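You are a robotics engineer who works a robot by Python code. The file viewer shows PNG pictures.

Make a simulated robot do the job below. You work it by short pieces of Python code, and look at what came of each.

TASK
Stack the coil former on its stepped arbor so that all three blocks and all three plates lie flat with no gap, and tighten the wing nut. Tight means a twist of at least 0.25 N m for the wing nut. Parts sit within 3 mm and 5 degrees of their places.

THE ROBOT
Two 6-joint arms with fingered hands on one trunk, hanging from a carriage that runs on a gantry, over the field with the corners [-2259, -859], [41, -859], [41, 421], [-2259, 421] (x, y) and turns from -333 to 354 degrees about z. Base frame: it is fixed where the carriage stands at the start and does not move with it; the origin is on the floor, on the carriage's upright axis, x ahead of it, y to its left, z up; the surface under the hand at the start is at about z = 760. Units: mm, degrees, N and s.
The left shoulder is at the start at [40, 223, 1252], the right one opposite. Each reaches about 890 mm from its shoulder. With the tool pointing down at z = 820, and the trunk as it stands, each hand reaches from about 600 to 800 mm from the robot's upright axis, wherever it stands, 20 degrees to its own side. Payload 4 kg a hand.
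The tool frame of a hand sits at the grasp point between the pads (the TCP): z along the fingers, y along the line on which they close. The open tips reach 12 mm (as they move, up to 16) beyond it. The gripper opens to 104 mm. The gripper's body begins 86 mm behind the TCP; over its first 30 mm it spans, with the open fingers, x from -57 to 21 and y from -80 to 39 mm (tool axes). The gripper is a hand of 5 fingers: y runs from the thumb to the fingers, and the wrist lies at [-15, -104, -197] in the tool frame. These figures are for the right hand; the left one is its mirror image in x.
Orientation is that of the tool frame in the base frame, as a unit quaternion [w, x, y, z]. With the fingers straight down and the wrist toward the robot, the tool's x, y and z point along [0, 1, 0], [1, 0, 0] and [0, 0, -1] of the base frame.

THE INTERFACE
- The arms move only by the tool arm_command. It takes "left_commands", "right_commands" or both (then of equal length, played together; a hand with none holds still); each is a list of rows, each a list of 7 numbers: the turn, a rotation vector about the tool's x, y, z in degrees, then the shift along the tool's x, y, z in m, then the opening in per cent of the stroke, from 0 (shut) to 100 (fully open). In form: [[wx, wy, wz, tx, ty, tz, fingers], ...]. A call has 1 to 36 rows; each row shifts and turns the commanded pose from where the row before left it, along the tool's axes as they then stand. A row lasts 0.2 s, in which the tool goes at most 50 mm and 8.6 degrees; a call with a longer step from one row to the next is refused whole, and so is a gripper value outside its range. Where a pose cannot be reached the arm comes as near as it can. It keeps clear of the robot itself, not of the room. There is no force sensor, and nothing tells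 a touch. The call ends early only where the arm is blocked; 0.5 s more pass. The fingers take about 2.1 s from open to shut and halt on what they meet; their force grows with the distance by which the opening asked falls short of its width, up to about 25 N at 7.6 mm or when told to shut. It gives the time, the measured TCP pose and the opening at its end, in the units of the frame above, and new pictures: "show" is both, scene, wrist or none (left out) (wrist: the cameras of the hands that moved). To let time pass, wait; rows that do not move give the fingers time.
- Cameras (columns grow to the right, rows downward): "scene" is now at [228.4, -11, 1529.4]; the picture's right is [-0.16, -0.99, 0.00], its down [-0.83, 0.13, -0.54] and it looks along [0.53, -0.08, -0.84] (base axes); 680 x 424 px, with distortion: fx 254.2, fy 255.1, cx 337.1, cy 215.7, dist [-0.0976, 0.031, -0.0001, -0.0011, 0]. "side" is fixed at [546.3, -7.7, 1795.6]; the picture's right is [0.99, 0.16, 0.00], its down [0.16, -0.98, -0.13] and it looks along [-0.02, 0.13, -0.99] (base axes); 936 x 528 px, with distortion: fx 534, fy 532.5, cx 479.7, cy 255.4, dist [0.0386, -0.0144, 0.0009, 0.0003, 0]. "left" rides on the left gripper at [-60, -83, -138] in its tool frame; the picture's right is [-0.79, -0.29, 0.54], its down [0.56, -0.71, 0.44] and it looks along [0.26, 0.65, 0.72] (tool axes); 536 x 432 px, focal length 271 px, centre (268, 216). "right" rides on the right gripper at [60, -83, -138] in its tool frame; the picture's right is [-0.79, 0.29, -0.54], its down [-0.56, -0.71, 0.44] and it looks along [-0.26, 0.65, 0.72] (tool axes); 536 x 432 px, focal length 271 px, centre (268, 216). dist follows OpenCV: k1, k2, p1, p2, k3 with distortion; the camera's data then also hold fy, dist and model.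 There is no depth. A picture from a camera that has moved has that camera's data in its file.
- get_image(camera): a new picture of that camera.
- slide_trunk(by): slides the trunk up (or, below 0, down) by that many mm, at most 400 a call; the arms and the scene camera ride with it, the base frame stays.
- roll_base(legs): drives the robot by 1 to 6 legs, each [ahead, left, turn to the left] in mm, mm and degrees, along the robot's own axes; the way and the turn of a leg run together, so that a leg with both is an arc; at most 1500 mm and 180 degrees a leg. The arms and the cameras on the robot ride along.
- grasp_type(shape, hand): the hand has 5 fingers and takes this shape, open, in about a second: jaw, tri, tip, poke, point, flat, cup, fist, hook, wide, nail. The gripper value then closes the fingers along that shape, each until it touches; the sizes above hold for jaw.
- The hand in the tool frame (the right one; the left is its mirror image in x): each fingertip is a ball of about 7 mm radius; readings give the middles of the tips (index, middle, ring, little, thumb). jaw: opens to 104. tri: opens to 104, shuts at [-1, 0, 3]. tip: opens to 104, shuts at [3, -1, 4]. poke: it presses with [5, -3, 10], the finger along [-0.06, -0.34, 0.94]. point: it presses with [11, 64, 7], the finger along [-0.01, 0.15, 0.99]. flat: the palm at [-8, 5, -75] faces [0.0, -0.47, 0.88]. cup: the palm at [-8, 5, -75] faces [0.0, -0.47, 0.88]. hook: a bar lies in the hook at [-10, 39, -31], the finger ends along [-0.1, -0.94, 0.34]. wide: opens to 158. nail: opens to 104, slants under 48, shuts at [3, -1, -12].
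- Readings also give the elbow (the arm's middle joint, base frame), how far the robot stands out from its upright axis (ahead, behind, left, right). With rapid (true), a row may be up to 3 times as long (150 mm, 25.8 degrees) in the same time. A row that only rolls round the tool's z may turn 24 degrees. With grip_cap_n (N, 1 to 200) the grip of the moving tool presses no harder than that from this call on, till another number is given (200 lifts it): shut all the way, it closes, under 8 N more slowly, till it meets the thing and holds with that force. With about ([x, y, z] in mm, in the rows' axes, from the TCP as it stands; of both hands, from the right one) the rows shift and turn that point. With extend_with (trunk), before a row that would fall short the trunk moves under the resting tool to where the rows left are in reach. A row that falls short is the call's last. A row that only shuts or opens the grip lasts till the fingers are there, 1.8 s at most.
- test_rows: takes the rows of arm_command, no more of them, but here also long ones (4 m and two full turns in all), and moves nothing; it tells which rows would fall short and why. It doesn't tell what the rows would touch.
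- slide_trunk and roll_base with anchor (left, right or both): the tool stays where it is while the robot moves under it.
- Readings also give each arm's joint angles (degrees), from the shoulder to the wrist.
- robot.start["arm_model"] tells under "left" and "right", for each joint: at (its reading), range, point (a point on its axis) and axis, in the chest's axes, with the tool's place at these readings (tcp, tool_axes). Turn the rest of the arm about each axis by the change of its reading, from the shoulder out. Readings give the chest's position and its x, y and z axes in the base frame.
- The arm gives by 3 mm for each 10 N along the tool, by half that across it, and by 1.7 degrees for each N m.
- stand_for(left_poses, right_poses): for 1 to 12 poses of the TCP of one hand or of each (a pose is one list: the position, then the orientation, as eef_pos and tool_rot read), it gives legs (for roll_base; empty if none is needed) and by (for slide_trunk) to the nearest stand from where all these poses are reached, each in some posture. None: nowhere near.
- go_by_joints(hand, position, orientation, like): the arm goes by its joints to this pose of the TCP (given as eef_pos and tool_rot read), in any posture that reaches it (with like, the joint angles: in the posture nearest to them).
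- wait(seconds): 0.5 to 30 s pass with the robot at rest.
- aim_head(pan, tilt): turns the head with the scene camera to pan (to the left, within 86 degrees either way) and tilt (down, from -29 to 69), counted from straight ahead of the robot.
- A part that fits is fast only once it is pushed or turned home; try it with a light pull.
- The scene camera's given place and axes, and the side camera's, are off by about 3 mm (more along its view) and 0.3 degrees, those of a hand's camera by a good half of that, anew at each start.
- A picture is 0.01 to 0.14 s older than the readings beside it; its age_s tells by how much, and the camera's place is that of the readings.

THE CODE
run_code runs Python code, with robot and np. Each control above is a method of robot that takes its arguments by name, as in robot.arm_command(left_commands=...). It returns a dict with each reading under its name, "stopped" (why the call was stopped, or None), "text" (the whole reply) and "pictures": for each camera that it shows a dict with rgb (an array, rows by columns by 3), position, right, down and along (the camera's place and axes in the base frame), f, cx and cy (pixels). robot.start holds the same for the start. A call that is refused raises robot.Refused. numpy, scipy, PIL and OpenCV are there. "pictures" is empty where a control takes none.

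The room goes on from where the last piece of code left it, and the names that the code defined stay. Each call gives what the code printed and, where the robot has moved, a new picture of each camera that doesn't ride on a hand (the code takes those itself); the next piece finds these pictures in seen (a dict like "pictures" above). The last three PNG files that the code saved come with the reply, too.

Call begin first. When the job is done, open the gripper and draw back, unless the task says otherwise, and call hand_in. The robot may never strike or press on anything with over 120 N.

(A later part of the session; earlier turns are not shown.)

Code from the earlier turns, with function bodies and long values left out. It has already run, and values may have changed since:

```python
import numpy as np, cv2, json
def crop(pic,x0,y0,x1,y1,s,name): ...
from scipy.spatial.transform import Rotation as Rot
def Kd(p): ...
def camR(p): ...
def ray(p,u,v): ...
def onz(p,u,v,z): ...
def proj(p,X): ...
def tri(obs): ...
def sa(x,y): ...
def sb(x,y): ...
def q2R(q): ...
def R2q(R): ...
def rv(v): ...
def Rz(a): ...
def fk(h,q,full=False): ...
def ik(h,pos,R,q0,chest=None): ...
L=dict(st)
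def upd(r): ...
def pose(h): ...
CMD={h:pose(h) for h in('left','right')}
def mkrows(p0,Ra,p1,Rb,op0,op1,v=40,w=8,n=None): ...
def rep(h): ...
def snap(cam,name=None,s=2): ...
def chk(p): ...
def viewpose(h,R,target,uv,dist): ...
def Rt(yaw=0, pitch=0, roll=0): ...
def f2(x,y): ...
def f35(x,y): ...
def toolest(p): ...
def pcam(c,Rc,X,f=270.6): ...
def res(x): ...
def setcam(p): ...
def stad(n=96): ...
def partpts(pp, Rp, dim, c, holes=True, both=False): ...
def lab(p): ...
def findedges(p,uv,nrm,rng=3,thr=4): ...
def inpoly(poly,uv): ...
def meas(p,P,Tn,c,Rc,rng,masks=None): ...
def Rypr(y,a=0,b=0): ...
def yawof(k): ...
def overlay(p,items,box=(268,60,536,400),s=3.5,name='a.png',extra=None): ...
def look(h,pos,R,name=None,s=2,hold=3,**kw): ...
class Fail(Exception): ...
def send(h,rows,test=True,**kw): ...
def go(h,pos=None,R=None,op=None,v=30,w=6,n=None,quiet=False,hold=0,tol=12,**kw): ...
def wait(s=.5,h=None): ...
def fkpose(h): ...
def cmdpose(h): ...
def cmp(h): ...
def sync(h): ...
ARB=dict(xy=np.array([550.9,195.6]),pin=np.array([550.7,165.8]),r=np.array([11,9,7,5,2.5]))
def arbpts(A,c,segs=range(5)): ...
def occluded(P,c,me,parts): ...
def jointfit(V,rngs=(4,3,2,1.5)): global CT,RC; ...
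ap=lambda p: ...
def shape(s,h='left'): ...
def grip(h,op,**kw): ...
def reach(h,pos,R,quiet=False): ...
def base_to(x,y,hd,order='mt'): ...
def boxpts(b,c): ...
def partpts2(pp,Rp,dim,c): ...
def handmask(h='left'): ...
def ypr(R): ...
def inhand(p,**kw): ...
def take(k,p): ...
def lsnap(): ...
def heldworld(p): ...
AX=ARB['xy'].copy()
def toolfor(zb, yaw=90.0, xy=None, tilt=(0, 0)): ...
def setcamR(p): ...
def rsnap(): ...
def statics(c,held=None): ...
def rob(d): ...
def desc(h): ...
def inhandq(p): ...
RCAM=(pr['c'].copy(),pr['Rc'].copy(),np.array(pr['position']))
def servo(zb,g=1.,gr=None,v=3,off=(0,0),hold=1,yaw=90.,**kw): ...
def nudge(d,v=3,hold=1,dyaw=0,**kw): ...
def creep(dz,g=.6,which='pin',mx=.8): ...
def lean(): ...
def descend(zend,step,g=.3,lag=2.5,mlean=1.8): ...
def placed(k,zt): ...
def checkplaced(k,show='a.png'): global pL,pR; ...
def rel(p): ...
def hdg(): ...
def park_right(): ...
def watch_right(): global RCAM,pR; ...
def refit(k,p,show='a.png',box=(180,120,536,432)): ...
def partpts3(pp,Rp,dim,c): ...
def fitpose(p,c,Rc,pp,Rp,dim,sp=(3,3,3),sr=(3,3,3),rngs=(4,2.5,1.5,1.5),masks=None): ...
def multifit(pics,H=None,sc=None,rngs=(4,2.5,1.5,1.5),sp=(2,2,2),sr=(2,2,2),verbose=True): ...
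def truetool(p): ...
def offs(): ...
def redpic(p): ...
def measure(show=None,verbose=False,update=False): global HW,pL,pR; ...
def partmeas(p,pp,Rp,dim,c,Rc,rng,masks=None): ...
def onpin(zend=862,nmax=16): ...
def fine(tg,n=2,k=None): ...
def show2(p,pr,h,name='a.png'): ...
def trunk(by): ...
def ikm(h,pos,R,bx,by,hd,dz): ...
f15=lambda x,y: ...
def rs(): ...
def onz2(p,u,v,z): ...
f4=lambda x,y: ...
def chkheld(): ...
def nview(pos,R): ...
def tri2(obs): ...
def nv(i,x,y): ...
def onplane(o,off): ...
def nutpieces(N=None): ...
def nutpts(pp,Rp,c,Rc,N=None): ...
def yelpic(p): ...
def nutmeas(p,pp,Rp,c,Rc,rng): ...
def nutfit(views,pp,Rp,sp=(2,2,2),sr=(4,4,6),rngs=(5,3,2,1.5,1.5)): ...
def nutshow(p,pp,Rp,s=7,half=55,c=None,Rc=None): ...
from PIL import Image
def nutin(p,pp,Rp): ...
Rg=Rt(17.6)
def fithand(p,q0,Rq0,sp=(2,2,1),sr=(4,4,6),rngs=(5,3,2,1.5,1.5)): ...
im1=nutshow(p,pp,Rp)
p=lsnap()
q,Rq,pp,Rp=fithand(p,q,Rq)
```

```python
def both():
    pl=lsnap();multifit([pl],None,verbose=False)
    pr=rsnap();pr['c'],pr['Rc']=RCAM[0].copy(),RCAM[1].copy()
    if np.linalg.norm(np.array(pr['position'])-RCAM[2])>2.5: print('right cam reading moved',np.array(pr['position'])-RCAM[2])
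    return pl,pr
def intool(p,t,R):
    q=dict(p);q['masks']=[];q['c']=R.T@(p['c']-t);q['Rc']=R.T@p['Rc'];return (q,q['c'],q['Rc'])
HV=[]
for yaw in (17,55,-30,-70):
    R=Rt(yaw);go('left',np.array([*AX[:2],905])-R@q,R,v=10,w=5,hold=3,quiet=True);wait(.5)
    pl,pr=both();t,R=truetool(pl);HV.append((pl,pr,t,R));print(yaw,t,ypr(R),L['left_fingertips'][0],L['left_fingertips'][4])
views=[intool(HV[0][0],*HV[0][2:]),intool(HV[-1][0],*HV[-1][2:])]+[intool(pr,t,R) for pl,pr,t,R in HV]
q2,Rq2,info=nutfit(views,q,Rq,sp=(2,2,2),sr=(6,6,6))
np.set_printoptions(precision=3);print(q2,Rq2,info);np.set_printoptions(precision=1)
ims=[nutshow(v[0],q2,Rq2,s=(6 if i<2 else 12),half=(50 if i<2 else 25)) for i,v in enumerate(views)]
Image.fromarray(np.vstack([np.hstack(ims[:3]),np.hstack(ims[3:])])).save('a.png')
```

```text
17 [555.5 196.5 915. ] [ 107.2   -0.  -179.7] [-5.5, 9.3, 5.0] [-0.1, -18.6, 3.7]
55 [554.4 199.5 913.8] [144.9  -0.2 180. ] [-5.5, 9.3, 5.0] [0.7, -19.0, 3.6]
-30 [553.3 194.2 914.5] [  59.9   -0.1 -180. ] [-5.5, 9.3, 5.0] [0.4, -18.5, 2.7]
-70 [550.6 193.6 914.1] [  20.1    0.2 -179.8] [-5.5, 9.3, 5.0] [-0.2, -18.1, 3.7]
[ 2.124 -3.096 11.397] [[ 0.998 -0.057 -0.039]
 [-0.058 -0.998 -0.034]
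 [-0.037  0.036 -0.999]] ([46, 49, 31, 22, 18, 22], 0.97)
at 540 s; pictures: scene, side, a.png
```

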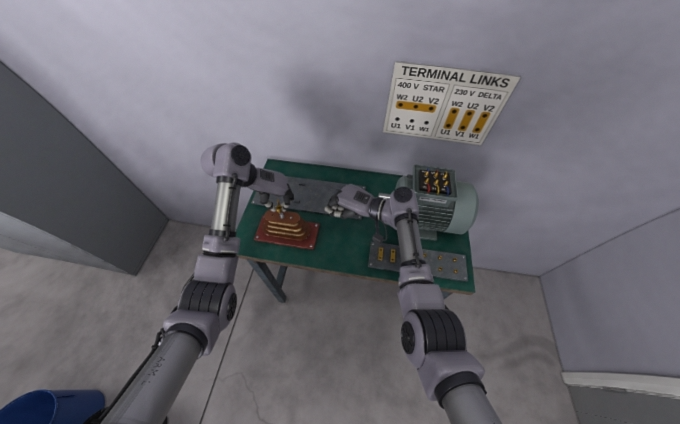

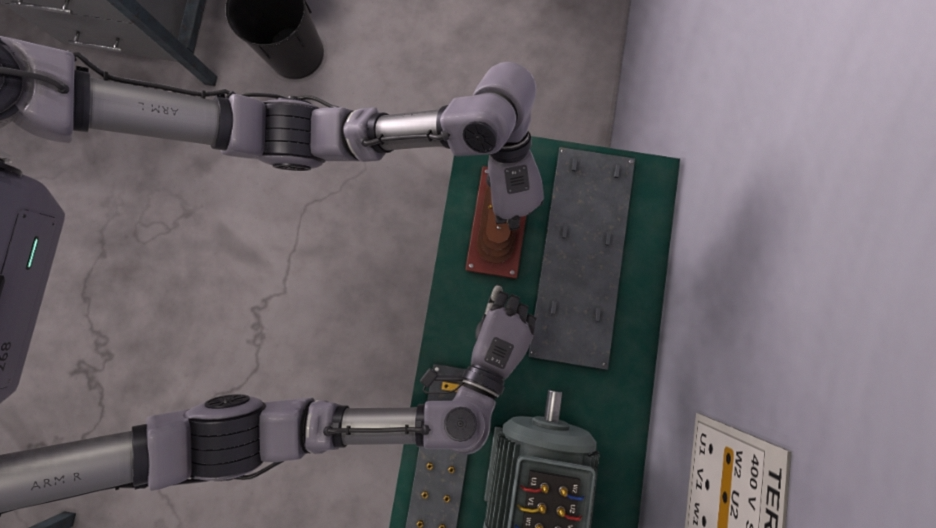

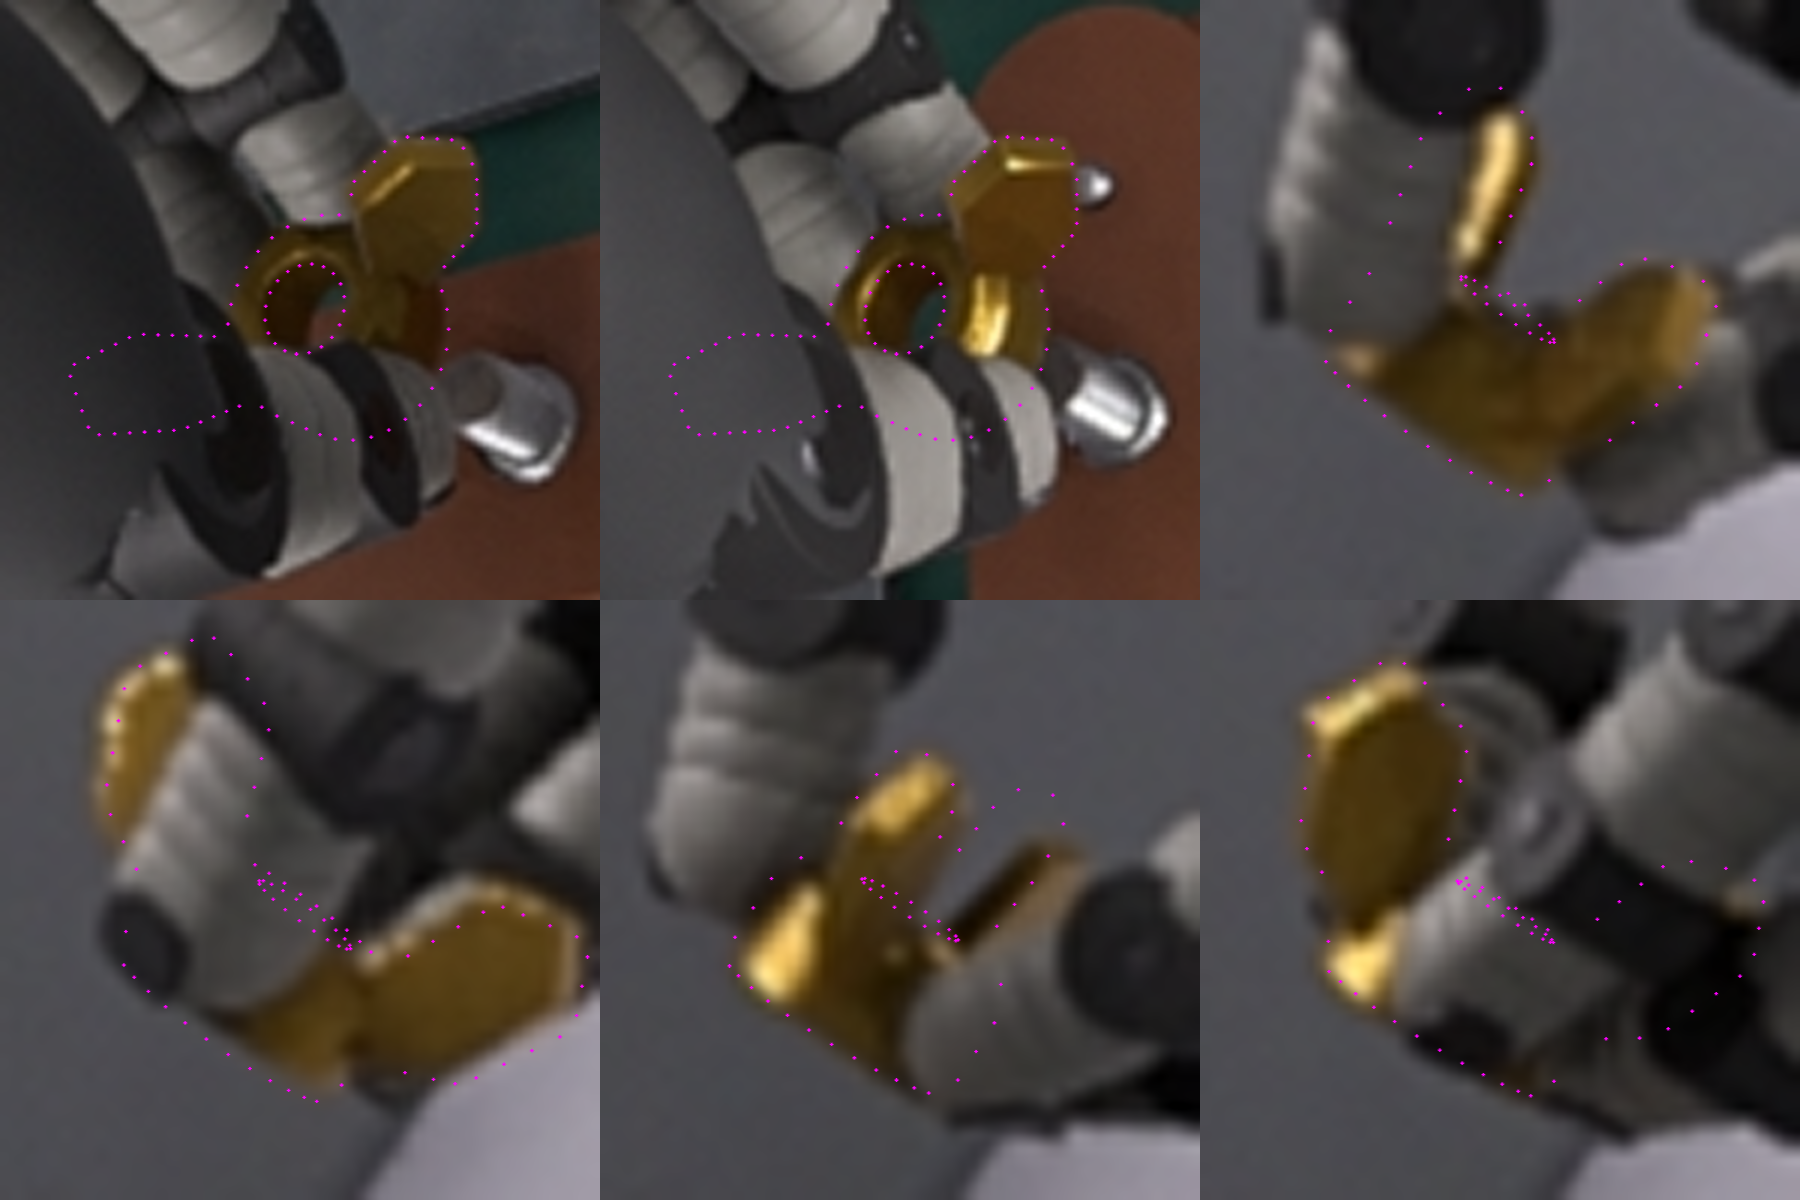

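```python
np.set_printoptions(precision=3,suppress=True)
Rq00=np.diag([1.,-1,-1])
res=[]
for ty in (-12,-6,0,6,12):
    for tx in (-6,0,6):
        R1=rv([tx,ty,0])@Rq00
        q1=np.array([2,-3.5,0])-R1[:,2]*11.4
        try:
            a,b,info=nutfit(views,q1,R1,sp=(3,3,3),sr=(10,10,10),rngs=(4,3,2,1.5,1.5))
            res.append((a,b,info));print(tx,ty,a,Rot.from_matrix(b@Rq00.T).as_rotvec(degrees=True).round(1),info,sum(info[0]))
        except Exception as e: print(e)
```

```text
-6 -12 [ 2.136 -2.934 11.576] [-2.1  2.1 -3.2] ([46, 49, 32, 17, 22, 22], 0.97) 188
0 -12 [ 2.129 -2.98  11.539] [-2.   2.1 -3.1] ([46, 49, 31, 19, 19, 22], 0.96) 186
6 -12 [ 2.117 -2.932 11.569] [-2.1  2.  -3.1] ([46, 49, 32, 18, 21, 22], 0.98) 188
-6 -6 [ 2.133 -3.094 11.417] [-1.9  2.2 -3.3] ([46, 49, 31, 23, 18, 22], 0.97) 189
0 -6 [ 2.134 -3.133 11.403] [-1.8  2.2 -3.2] ([46, 49, 31, 23, 18, 22], 0.97) 189
6 -6 [ 2.156 -3.072 11.468] [-1.8  2.2 -3.2] ([46, 49, 31, 23, 19, 23], 0.98) 191
-6 0 [ 2.141 -3.101 11.397] [-2.   2.3 -3.3] ([46, 49, 31, 22, 18, 22], 0.96) 188
0 0 [ 2.141 -3.131 11.404] [-1.8  2.2 -3.2] ([46, 49, 31, 23, 18, 22], 0.97) 189
6 0 [ 2.162 -3.171 11.39 ] [-1.7  2.3 -3.2] ([46, 49, 31, 23, 18, 22], 0.97) 189
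-6 6 [ 2.146 -3.1   11.387] [-2.   2.3 -3.3] ([46, 49, 31, 22, 18, 22], 0.96) 188
0 6 [ 2.152 -3.147 11.392] [-1.8  2.2 -3.2] ([46, 49, 31, 23, 18, 22], 0.97) 189
6 6 [ 2.165 -3.159 11.396] [-1.7  2.3 -3.2] ([46, 49, 31, 23, 18, 22], 0.97) 189
-6 12 [ 2.164 -3.099 11.38 ] [-2.   2.3 -3.3] ([46, 49, 31, 21, 18, 22], 0.96) 187
0 12 [ 2.163 -3.115 11.447] [-1.7  2.2 -3.2] ([46, 49, 31, 22, 18, 22], 0.97) 188
6 12 [ 2.168 -3.161 11.408] [-1.6  2.3 -3.2] ([46, 49, 31, 23, 18, 22], 0.98) 189
at 540 s; pictures: none, as the robot has not moved
```

```python
HW=[]
go('left',[520,170,935],Rt(-40),v=15,w=5,quiet=True)
for yaw in (-30,-60,5):
    R=Rt(yaw)
    ok=reach('left',np.array([478,95,925])-R@q,R)
    if not ok: continue
    go('left',np.array([478,95,925])-R@q,R,v=12,w=5,hold=3,quiet=True);wait(.5)
    pl,pr=both();t,R=truetool(pl);HW.append((pl,pr,t,R));print(yaw,t,pose('left')[0],ypr(R),L['left_fingertips'][0],L['left_fingertips'][4])
v2=[intool(pr,t,R) for pl,pr,t,R in HW]
ims=[nutshow(v[0],q2,Rq2,s=7,half=45) for v in v2]
Image.fromarray(np.hstack(ims)).save('a.png')
crop(HW[-1][1],0,0,536,432,2,'c.png')
```

```text
left [480.78   92.781 934.829] [  25.508  -12.408    0.     107.745    5.114 -100.314  -25.196] 0.0 every row is in reach
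-30 [479.602  92.097 936.099] [480.4  91.4 937.2] [ 60.306  -0.071 179.929] [-5.8, 8.8, 4.0] [1.4, -18.5, 1.9]
left [479.298  91.689 934.829] [  30.504   -3.87     0.     102.367   29.23  -109.125  -42.648] 0.0 every row is in reach
-60 [479.291  92.859 934.747] [479.5  91.7 934.3] [  30.15    -0.19  -179.882] [-5.8, 8.8, 4.0] [-0.4, -19.0, 2.7]
left [481.55   94.777 934.829] [ 23.13  -23.      0.    104.955 -24.832 -90.115  -1.412] 3.9 left hand would fall short: row 6, 7, 8, 9 (row 6: the arm would meet the robot's body; short by 0.0 mm and 7.0 degrees; the last pose is in reach with the trunk moved by 350.0 mm; with extend_with the robot looks for a place from which the rows are in reach)
at 547 s; pictures: scene, side, a.png, c.png
```

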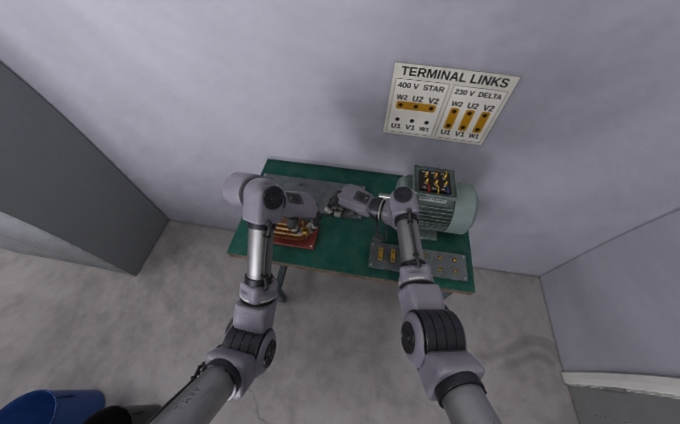

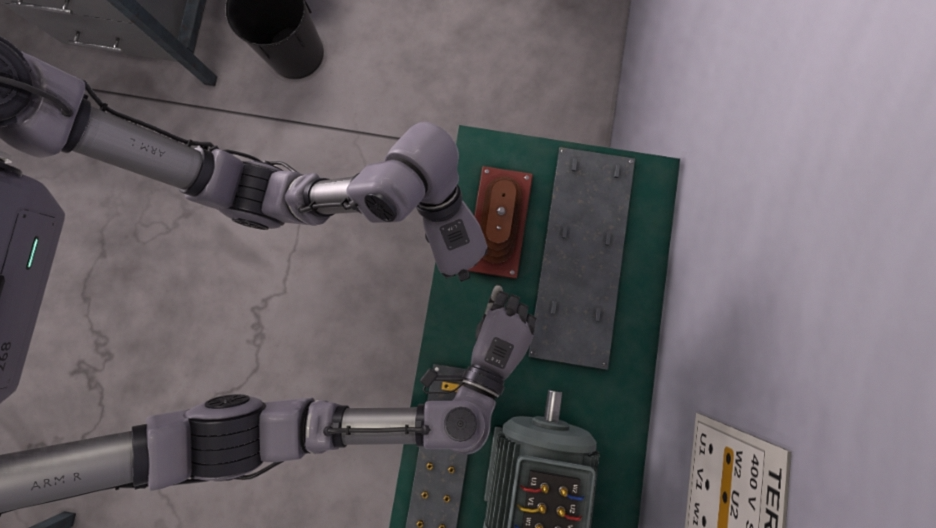

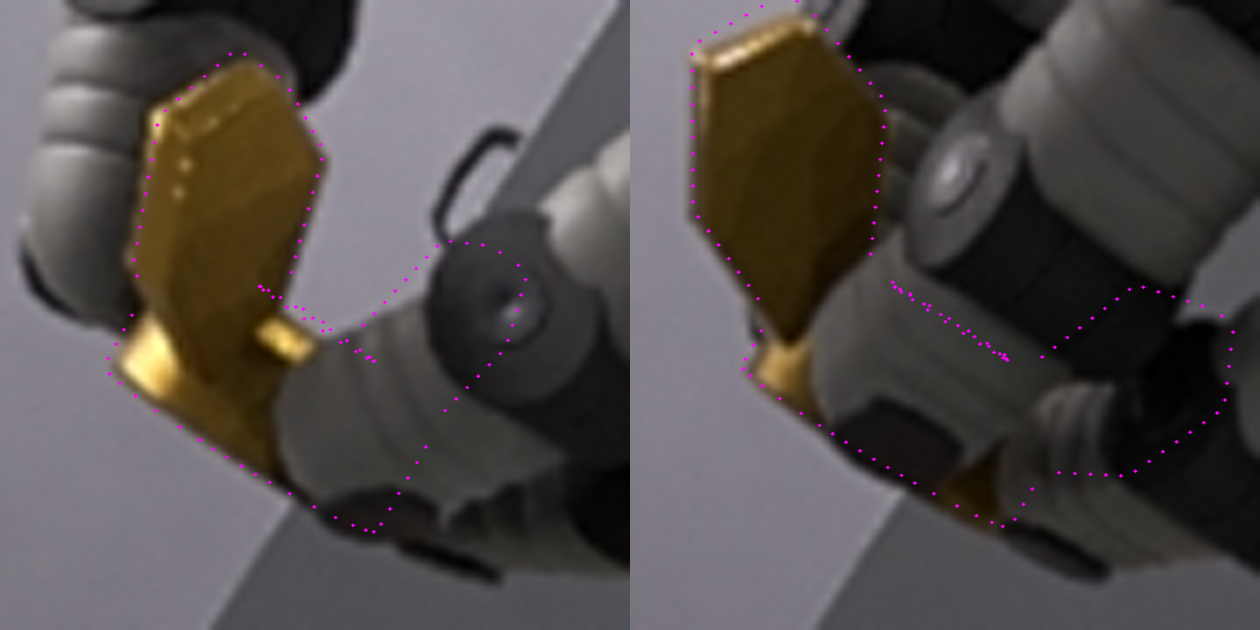

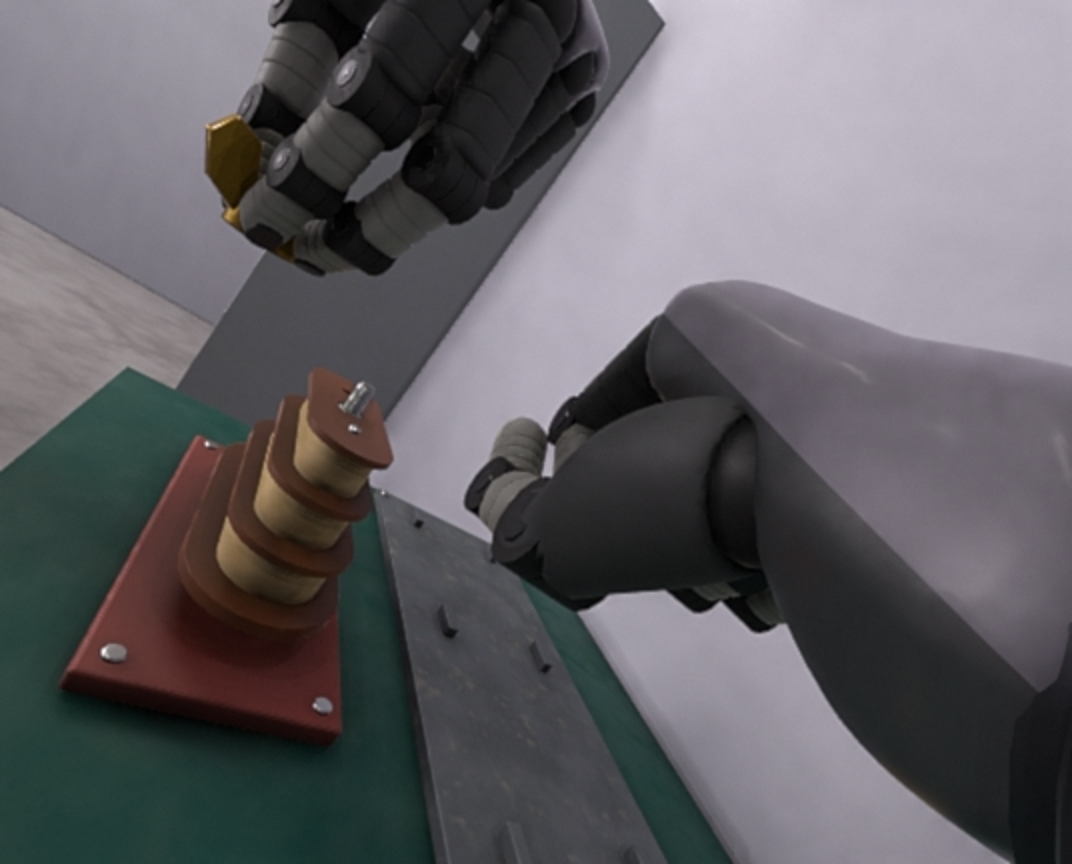

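```python
go('left',[520,170,935],Rt(-20),v=15,w=5,quiet=True)
allv=[intool(HW[-1][0],*HW[-1][2:])]+v2+views[2:4]
q3,Rq3,info=nutfit(allv,q2,Rq2,sp=(2,2,2),sr=(6,6,6),rngs=(3,2,1.5,1.5))
print(q3,Rot.from_matrix(Rq3@Rq00.T).as_rotvec(degrees=True).round(1),info)
q4,Rq4,info=nutfit(v2+views[2:4],q2,Rq2,sp=(2,2,2),sr=(6,6,6),rngs=(3,2,1.5,1.5))
print(q4,Rot.from_matrix(Rq4@Rq00.T).as_rotvec(degrees=True).round(1),info)
ims=[nutshow(v[0],q3,Rq3,s=s,half=h) for v,s,h in zip(allv,(6,6,6,12,12),(50,50,50,25,25))]
Image.fromarray(np.vstack([np.hstack(ims[:3]),np.hstack(ims[3:]+[ims[0]*0])])).save('a.png')
print(ARB)
```

```text
[ 2.969 -3.36  11.444] [-0.6  3.3 -1.7] ([48, 45, 43, 31, 30], 1.02)
[ 3.157 -3.407 11.247] [-0.3  3.8 -1.2] ([46, 41, 30, 30], 1.01)
{'xy': array([550.936, 195.994]), 'pin': array([551.05, 165.95]), 'r': array([11.798, 10.001,  7.994,  4.871,  2.861])}
at 549 s; pictures: scene, side, a.png
```

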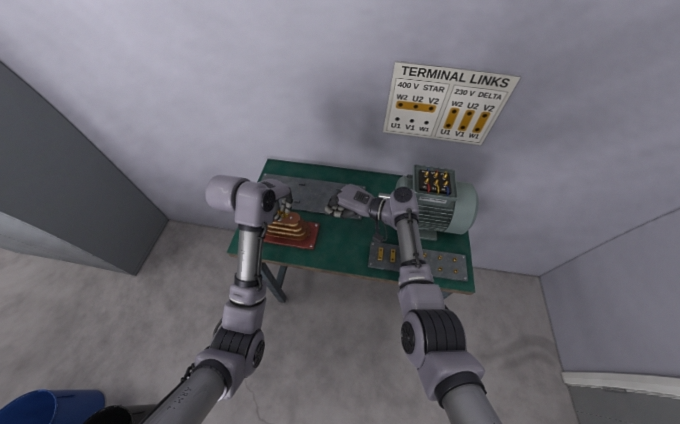

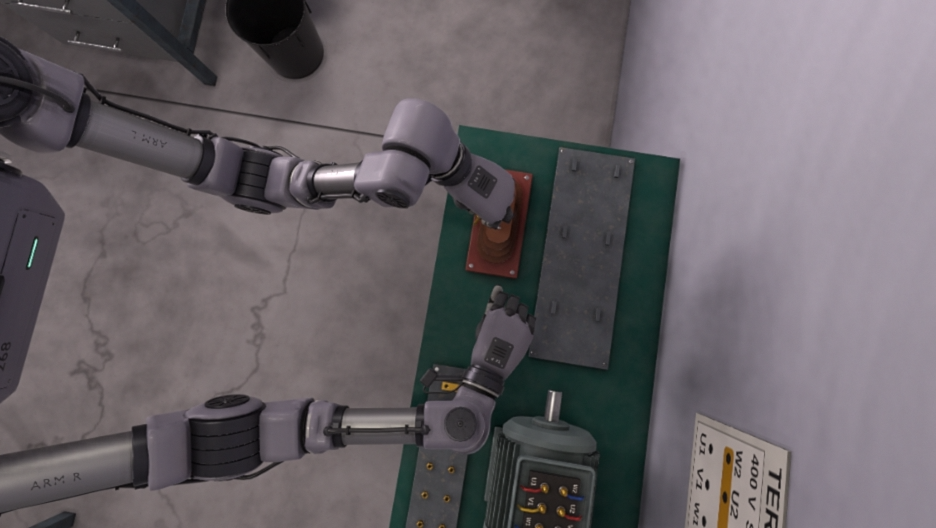

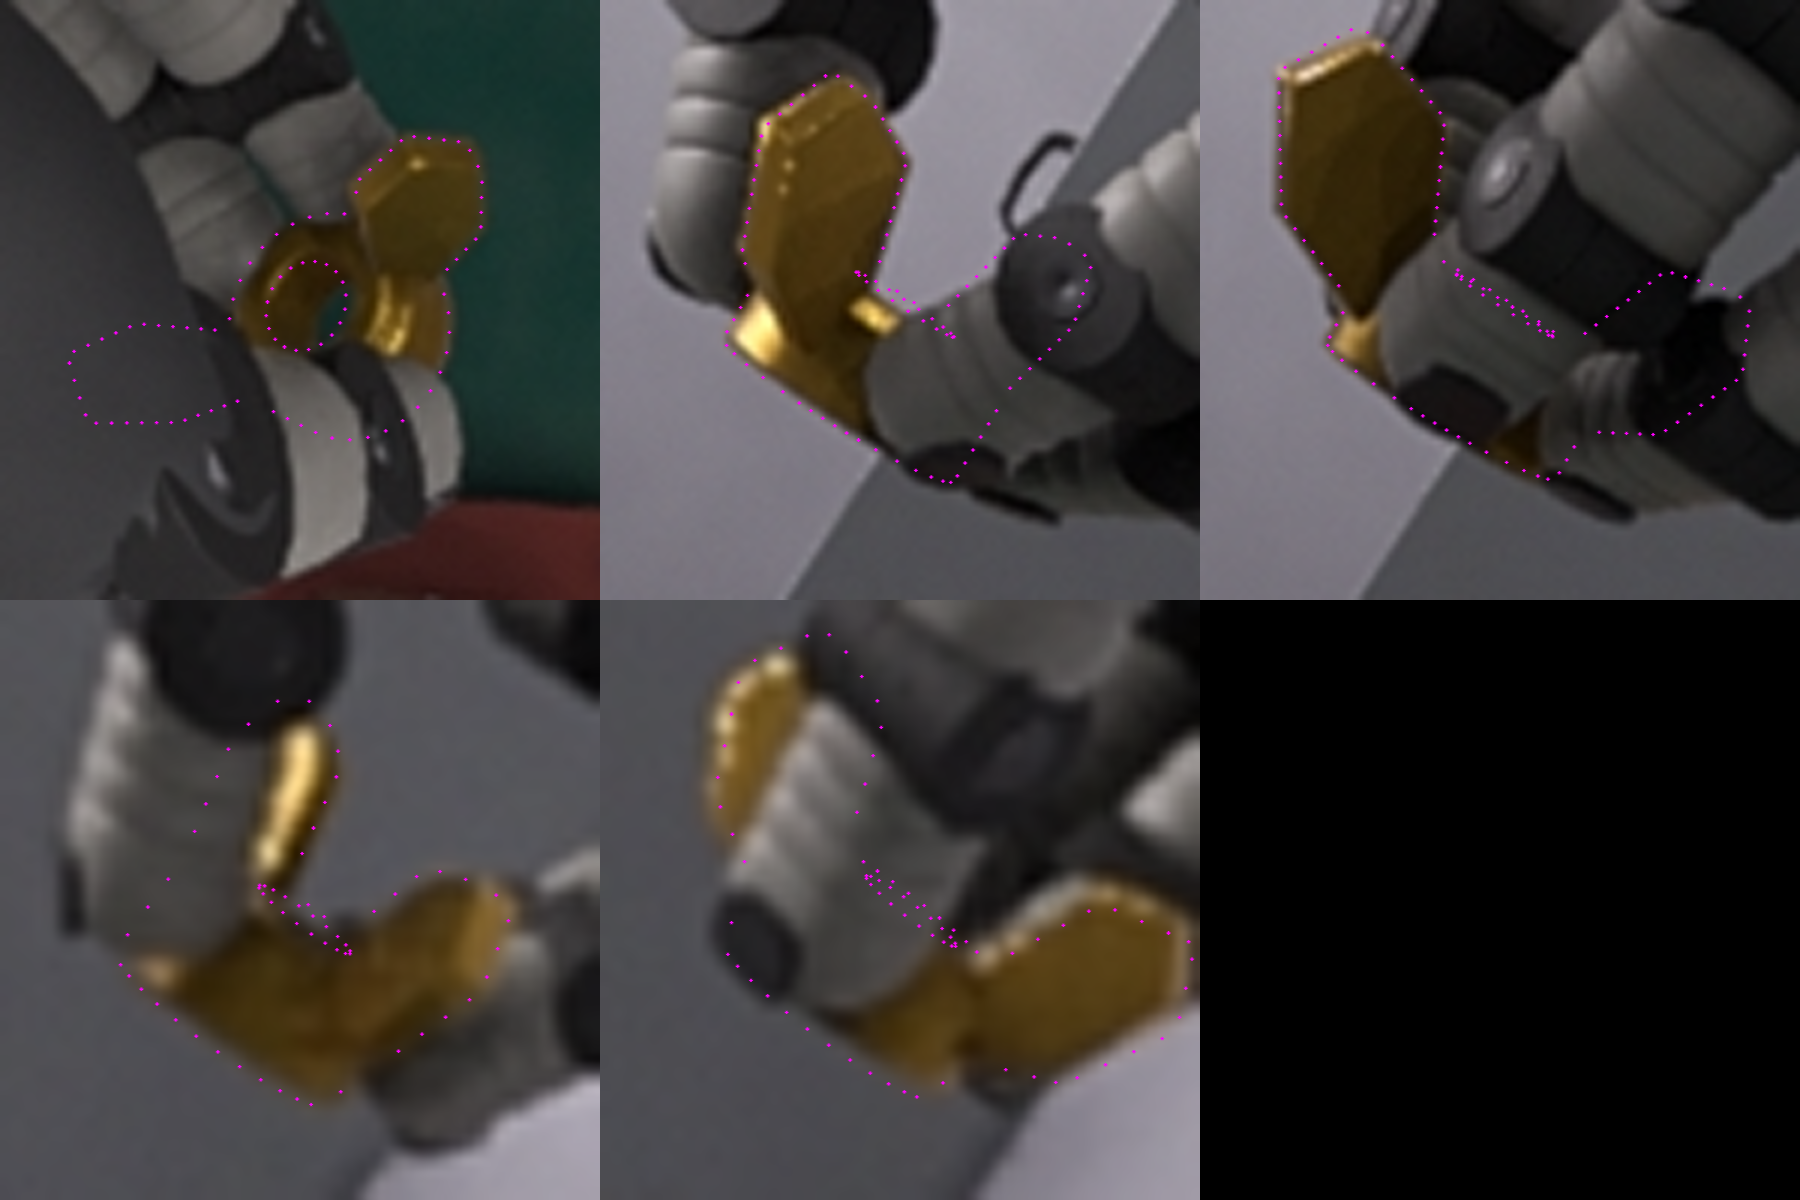

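```python
np.set_printoptions(precision=2,suppress=True)
qn=np.array([2.2,-3.4,11.3]);Rqn=rv([-.8,1.8,-2])@Rq00
AXN=np.array([550.85,196.2])
def nutcmd(pos,h):
    R=Rz(h)@Rqn.T;return np.array(pos,float)-R@qn,R
def ringpts(z,r,n=24):
    a=np.linspace(0,2*np.pi,n,endpoint=False);return np.c_[AXN[0]+r*np.cos(a),AXN[1]+r*np.sin(a),z+0*a]
def crops(pl,pr,pp=None,Rp=None,dots=True,zc=885):
    out=[]
    for p,half,s in((pl,54,7),(pr,27,14)):
        u,v=pcam(p['c'],p['Rc'],np.array([*AXN,zc]))[0].astype(int);u=np.clip(u,half,536-half);v=np.clip(v,half,432-half)
        ex=nutpts(pp,Rp,p['c'],p['Rc'])[0] if (pp is not None and dots) else None
        out.append(overlay(p,[],(u-half,v-half,u+half,v+half),s,None,extra=ex))
    return np.hstack(out)
SEE=[]
def see(name='a.png',dots=True):
    pl,pr=both();t,R=truetool(pl);pp=t+R@qn;Rp=R@Rqn
    tc,Rc_=CMD['left'];pc=tc+Rc_@qn
    print('t',L['time'],'nut by tool',pp,'hdg/tilt',ypr(Rp),'cmd',pc,'read',pose('left')[0]+pose('left')[1]@qn,'tips',[L['left_fingertips'][i] for i in (0,1,4)])
    SEE.append((pl,pr,t,R,pc))
    im=crops(pl,pr,pp,Rp,dots)
    if name: Image.fromarray(im).save(name)
    return pp,Rp,im
go('left',*nutcmd([*AXN,905],150),v=12,w=5,quiet=True)
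go('left',*nutcmd([*AXN,886],150),v=5,hold=3,quiet=True);wait(.5)
for i in range(3):
    pp,Rp,im=see()
    e=np.array([*AXN,884.5])-pp
    if np.linalg.norm(e[:2])<.4 and abs(e[2])<1: break
    nudge(e*.85,v=1.5,hold=2);wait(.5)
else: pp,Rp,im=see()
```

```text
t 554.3 nut by tool [552.15 197.89 885.34] hdg/tilt [149.9   -0.13  -0.06] cmd [550.85 196.2  886.  ] read [550.77 197.78 885.77] tips [[-5.8, 8.8, 4.0], [10.6, 9.2, 4.0], [-0.4, -19.0, 2.7]]
t 555.7 nut by tool [551.37 195.41 885.17] hdg/tilt [149.9   -0.05  -0.06] cmd [549.74 194.76 885.29] read [550.27 195.58 886.07] tips [[-5.8, 8.8, 4.0], [10.1, 9.5, 3.9], [-0.4, -19.0, 2.7]]
t 556.9 nut by tool [551.21 196.46 885.21] hdg/tilt [149.86  -0.09  -0.07] cmd [549.3  195.43 884.72] read [550.07 196.49 885.07] tips [[-5.8, 8.8, 4.0], [10.1, 9.5, 3.9], [-0.4, -19.0, 2.7]]
t 558.1 nut by tool [550.19 196.25 884.13] hdg/tilt [149.9   -0.06   0.01] cmd [549.   195.2  884.11] read [548.96 196.34 885.09] tips [[-5.8, 8.8, 4.0], [10.1, 9.5, 3.9], [-0.4, -19.0, 2.7]]
at 558 s; pictures: scene, side, a.png
```

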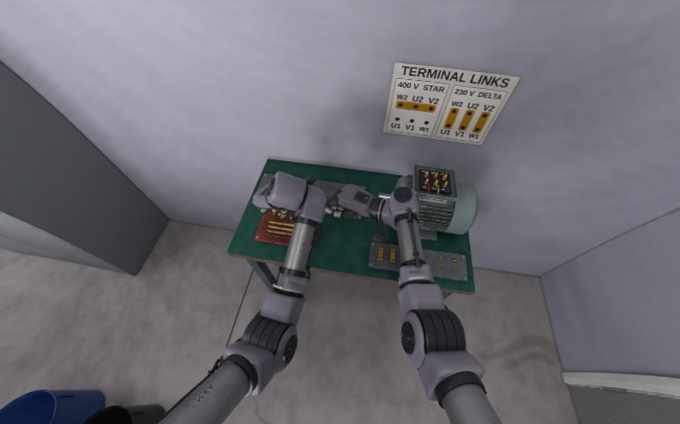

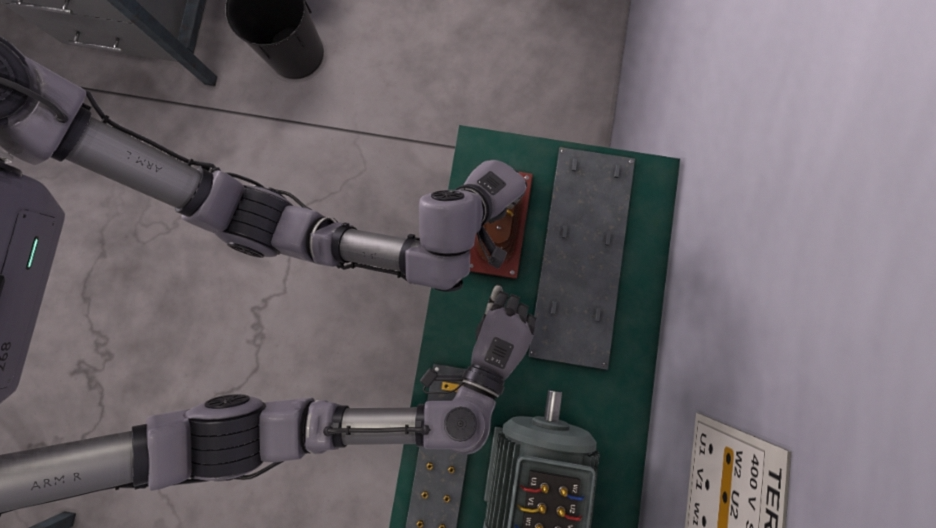

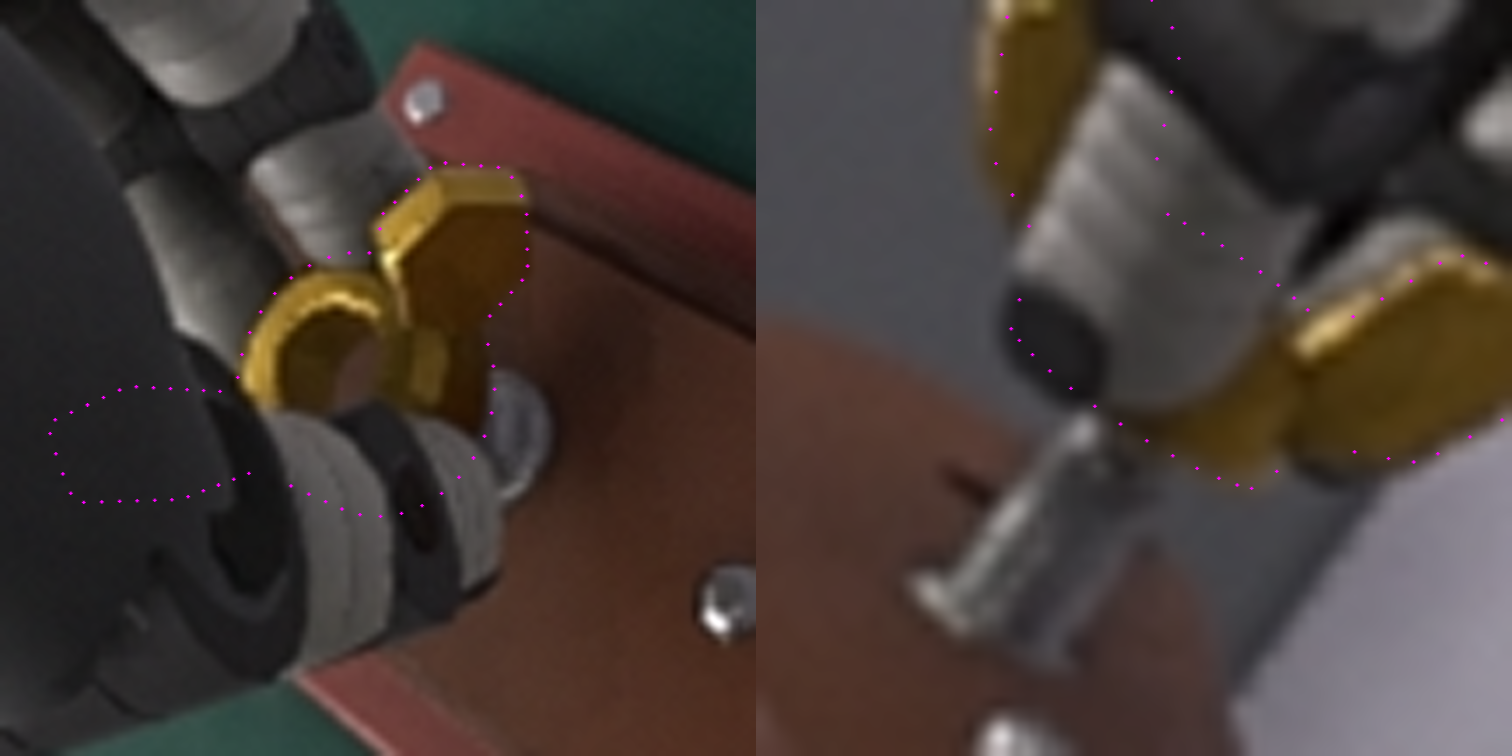

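```python
ims=[]
for i in range(4):
    e=np.array([*AXN,0])-pp;e[2]=0
    nudge(np.clip(e*.5,-.5,.5)+[0,0,-1.2],v=1.5,hold=2);wait(.5)
    pp,Rp,im=see(None);ims.append(cv2.resize(im,None,fx=.6,fy=.6,interpolation=cv2.INTER_AREA))
Image.fromarray(np.vstack([np.hstack(ims[:2]),np.hstack(ims[2:])])).save('a.png')
```

```text
t 559.3 nut by tool [550.32 195.2  883.11] hdg/tilt [149.89  -0.06  -0.01] cmd [549.33 195.18 882.91] read [549.36 195.74 883.59] tips [[-5.8, 8.8, 4.0], [10.1, 9.5, 3.9], [-0.4, -19.0, 2.7]]
t 560.5 nut by tool [550.   196.55 881.15] hdg/tilt [149.9   -0.05  -0.06] cmd [549.59 195.68 881.71] read [548.69 197.37 881.87] tips [[-5.8, 8.8, 4.0], [10.1, 9.5, 3.9], [-0.4, -19.0, 2.7]]
t 561.7 nut by tool [551.08 196.69 880.4 ] hdg/tilt [149.87  -0.08  -0.06] cmd [550.01 195.5  880.51] read [549.35 196.27 880.79] tips [[-5.8, 8.8, 4.0], [10.1, 9.5, 3.9], [-0.4, -19.0, 2.7]]
t 562.9 nut by tool [551.21 196.42 879.18] hdg/tilt [149.91  -0.08  -0.03] cmd [549.9  195.26 879.31] read [550.75 196.57 878.89] tips [[-5.8, 8.8, 4.0], [10.1, 9.5, 3.9], [-0.4, -19.0, 2.7]]
at 563 s; pictures: scene, side, a.png
```

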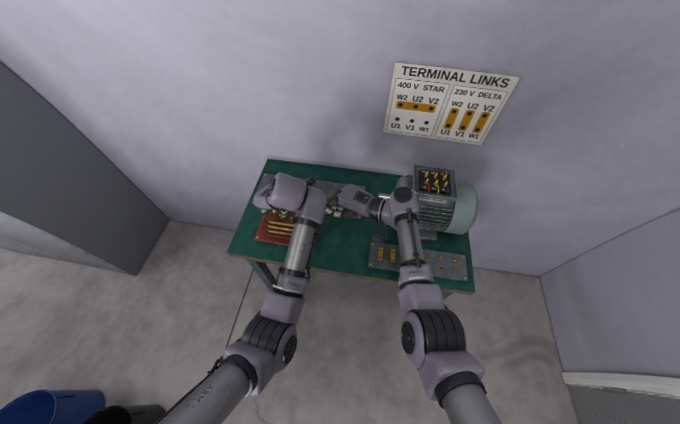

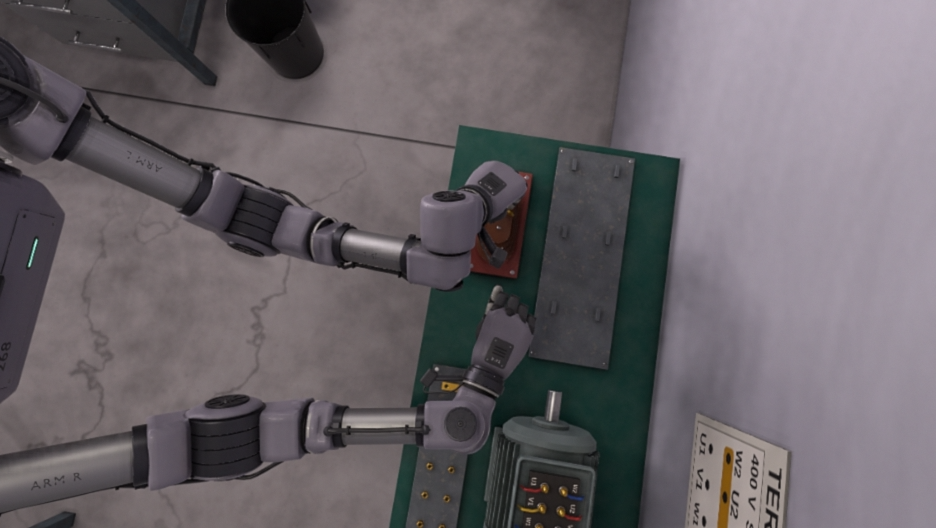

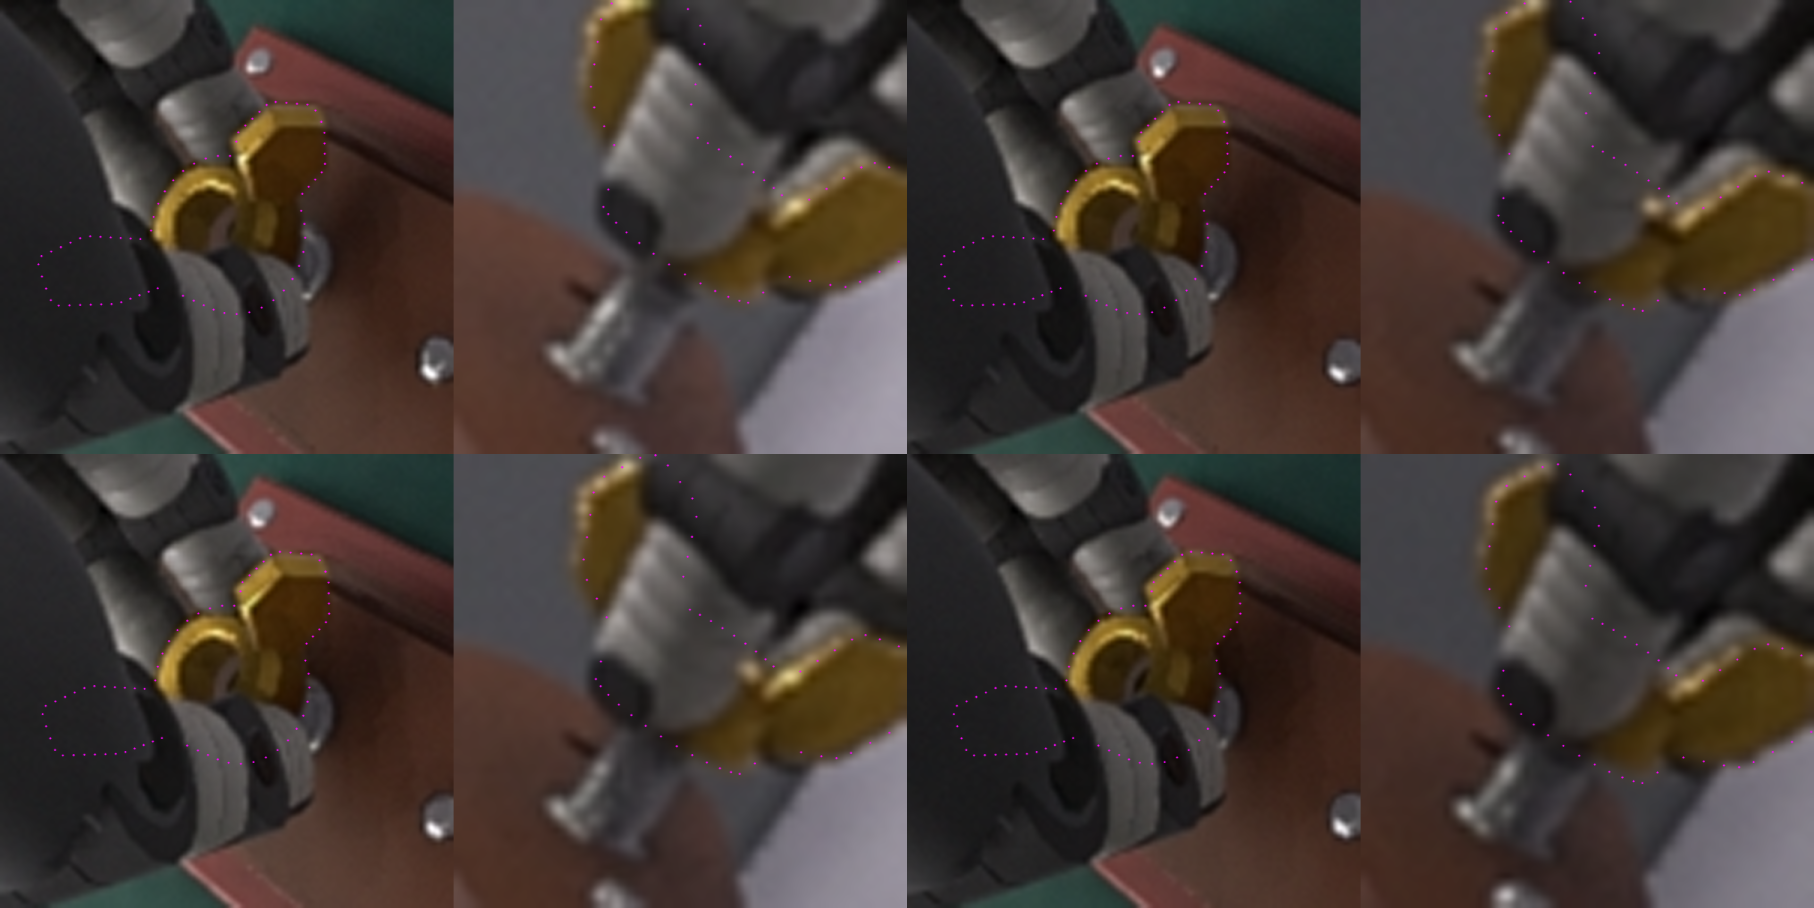

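```python
ims=[]
for i in range(4):
    e=np.array([*AXN,0])-pp;e[2]=0
    nudge(np.clip(e*.4,-.4,.4)+[0,0,-1.0],v=1.5,hold=2);wait(.5)
    pp,Rp,im=see(None);ims.append(cv2.resize(im,None,fx=.6,fy=.6,interpolation=cv2.INTER_AREA))
    if pp[2]-SEE[-1][4][2]>1.1: break
while len(ims)<4: ims.append(ims[0]*0)
Image.fromarray(np.vstack([np.hstack(ims[:2]),np.hstack(ims[2:])])).save('a.png')
Image.fromarray(im).save('b.png')
```

```text
t 564.1 nut by tool [551.2  196.06 877.95] hdg/tilt [149.9   -0.14  -0.02] cmd [549.75 195.17 878.31] read [550.35 195.97 879.59] tips [[-5.8, 8.8, 4.0], [10.1, 9.5, 3.9], [-0.4, -19.0, 2.7]]
t 565.3 nut by tool [551.21 196.02 876.85] hdg/tilt [149.93  -0.14  -0.01] cmd [549.61 195.23 877.31] read [550.05 197.57 878.09] tips [[-5.8, 8.8, 4.0], [10.1, 9.5, 3.9], [-0.4, -19.0, 2.7]]
t 566.5 nut by tool [550.31 195.63 875.63] hdg/tilt [149.92  -0.1   -0.05] cmd [549.47 195.3  876.31] read [549.45 195.37 875.99] tips [[-5.8, 8.8, 4.0], [10.1, 9.5, 3.9], [-0.4, -19.0, 2.7]]
t 567.7 nut by tool [550.32 195.7  874.86] hdg/tilt [149.9   -0.07  -0.02] cmd [549.69 195.53 875.31] read [549.15 196.17 875.29] tips [[-5.8, 8.8, 4.0], [10.1, 9.5, 3.9], [-0.4, -19.0, 2.7]]
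at 568 s; pictures: scene, side, a.png, b.png
```

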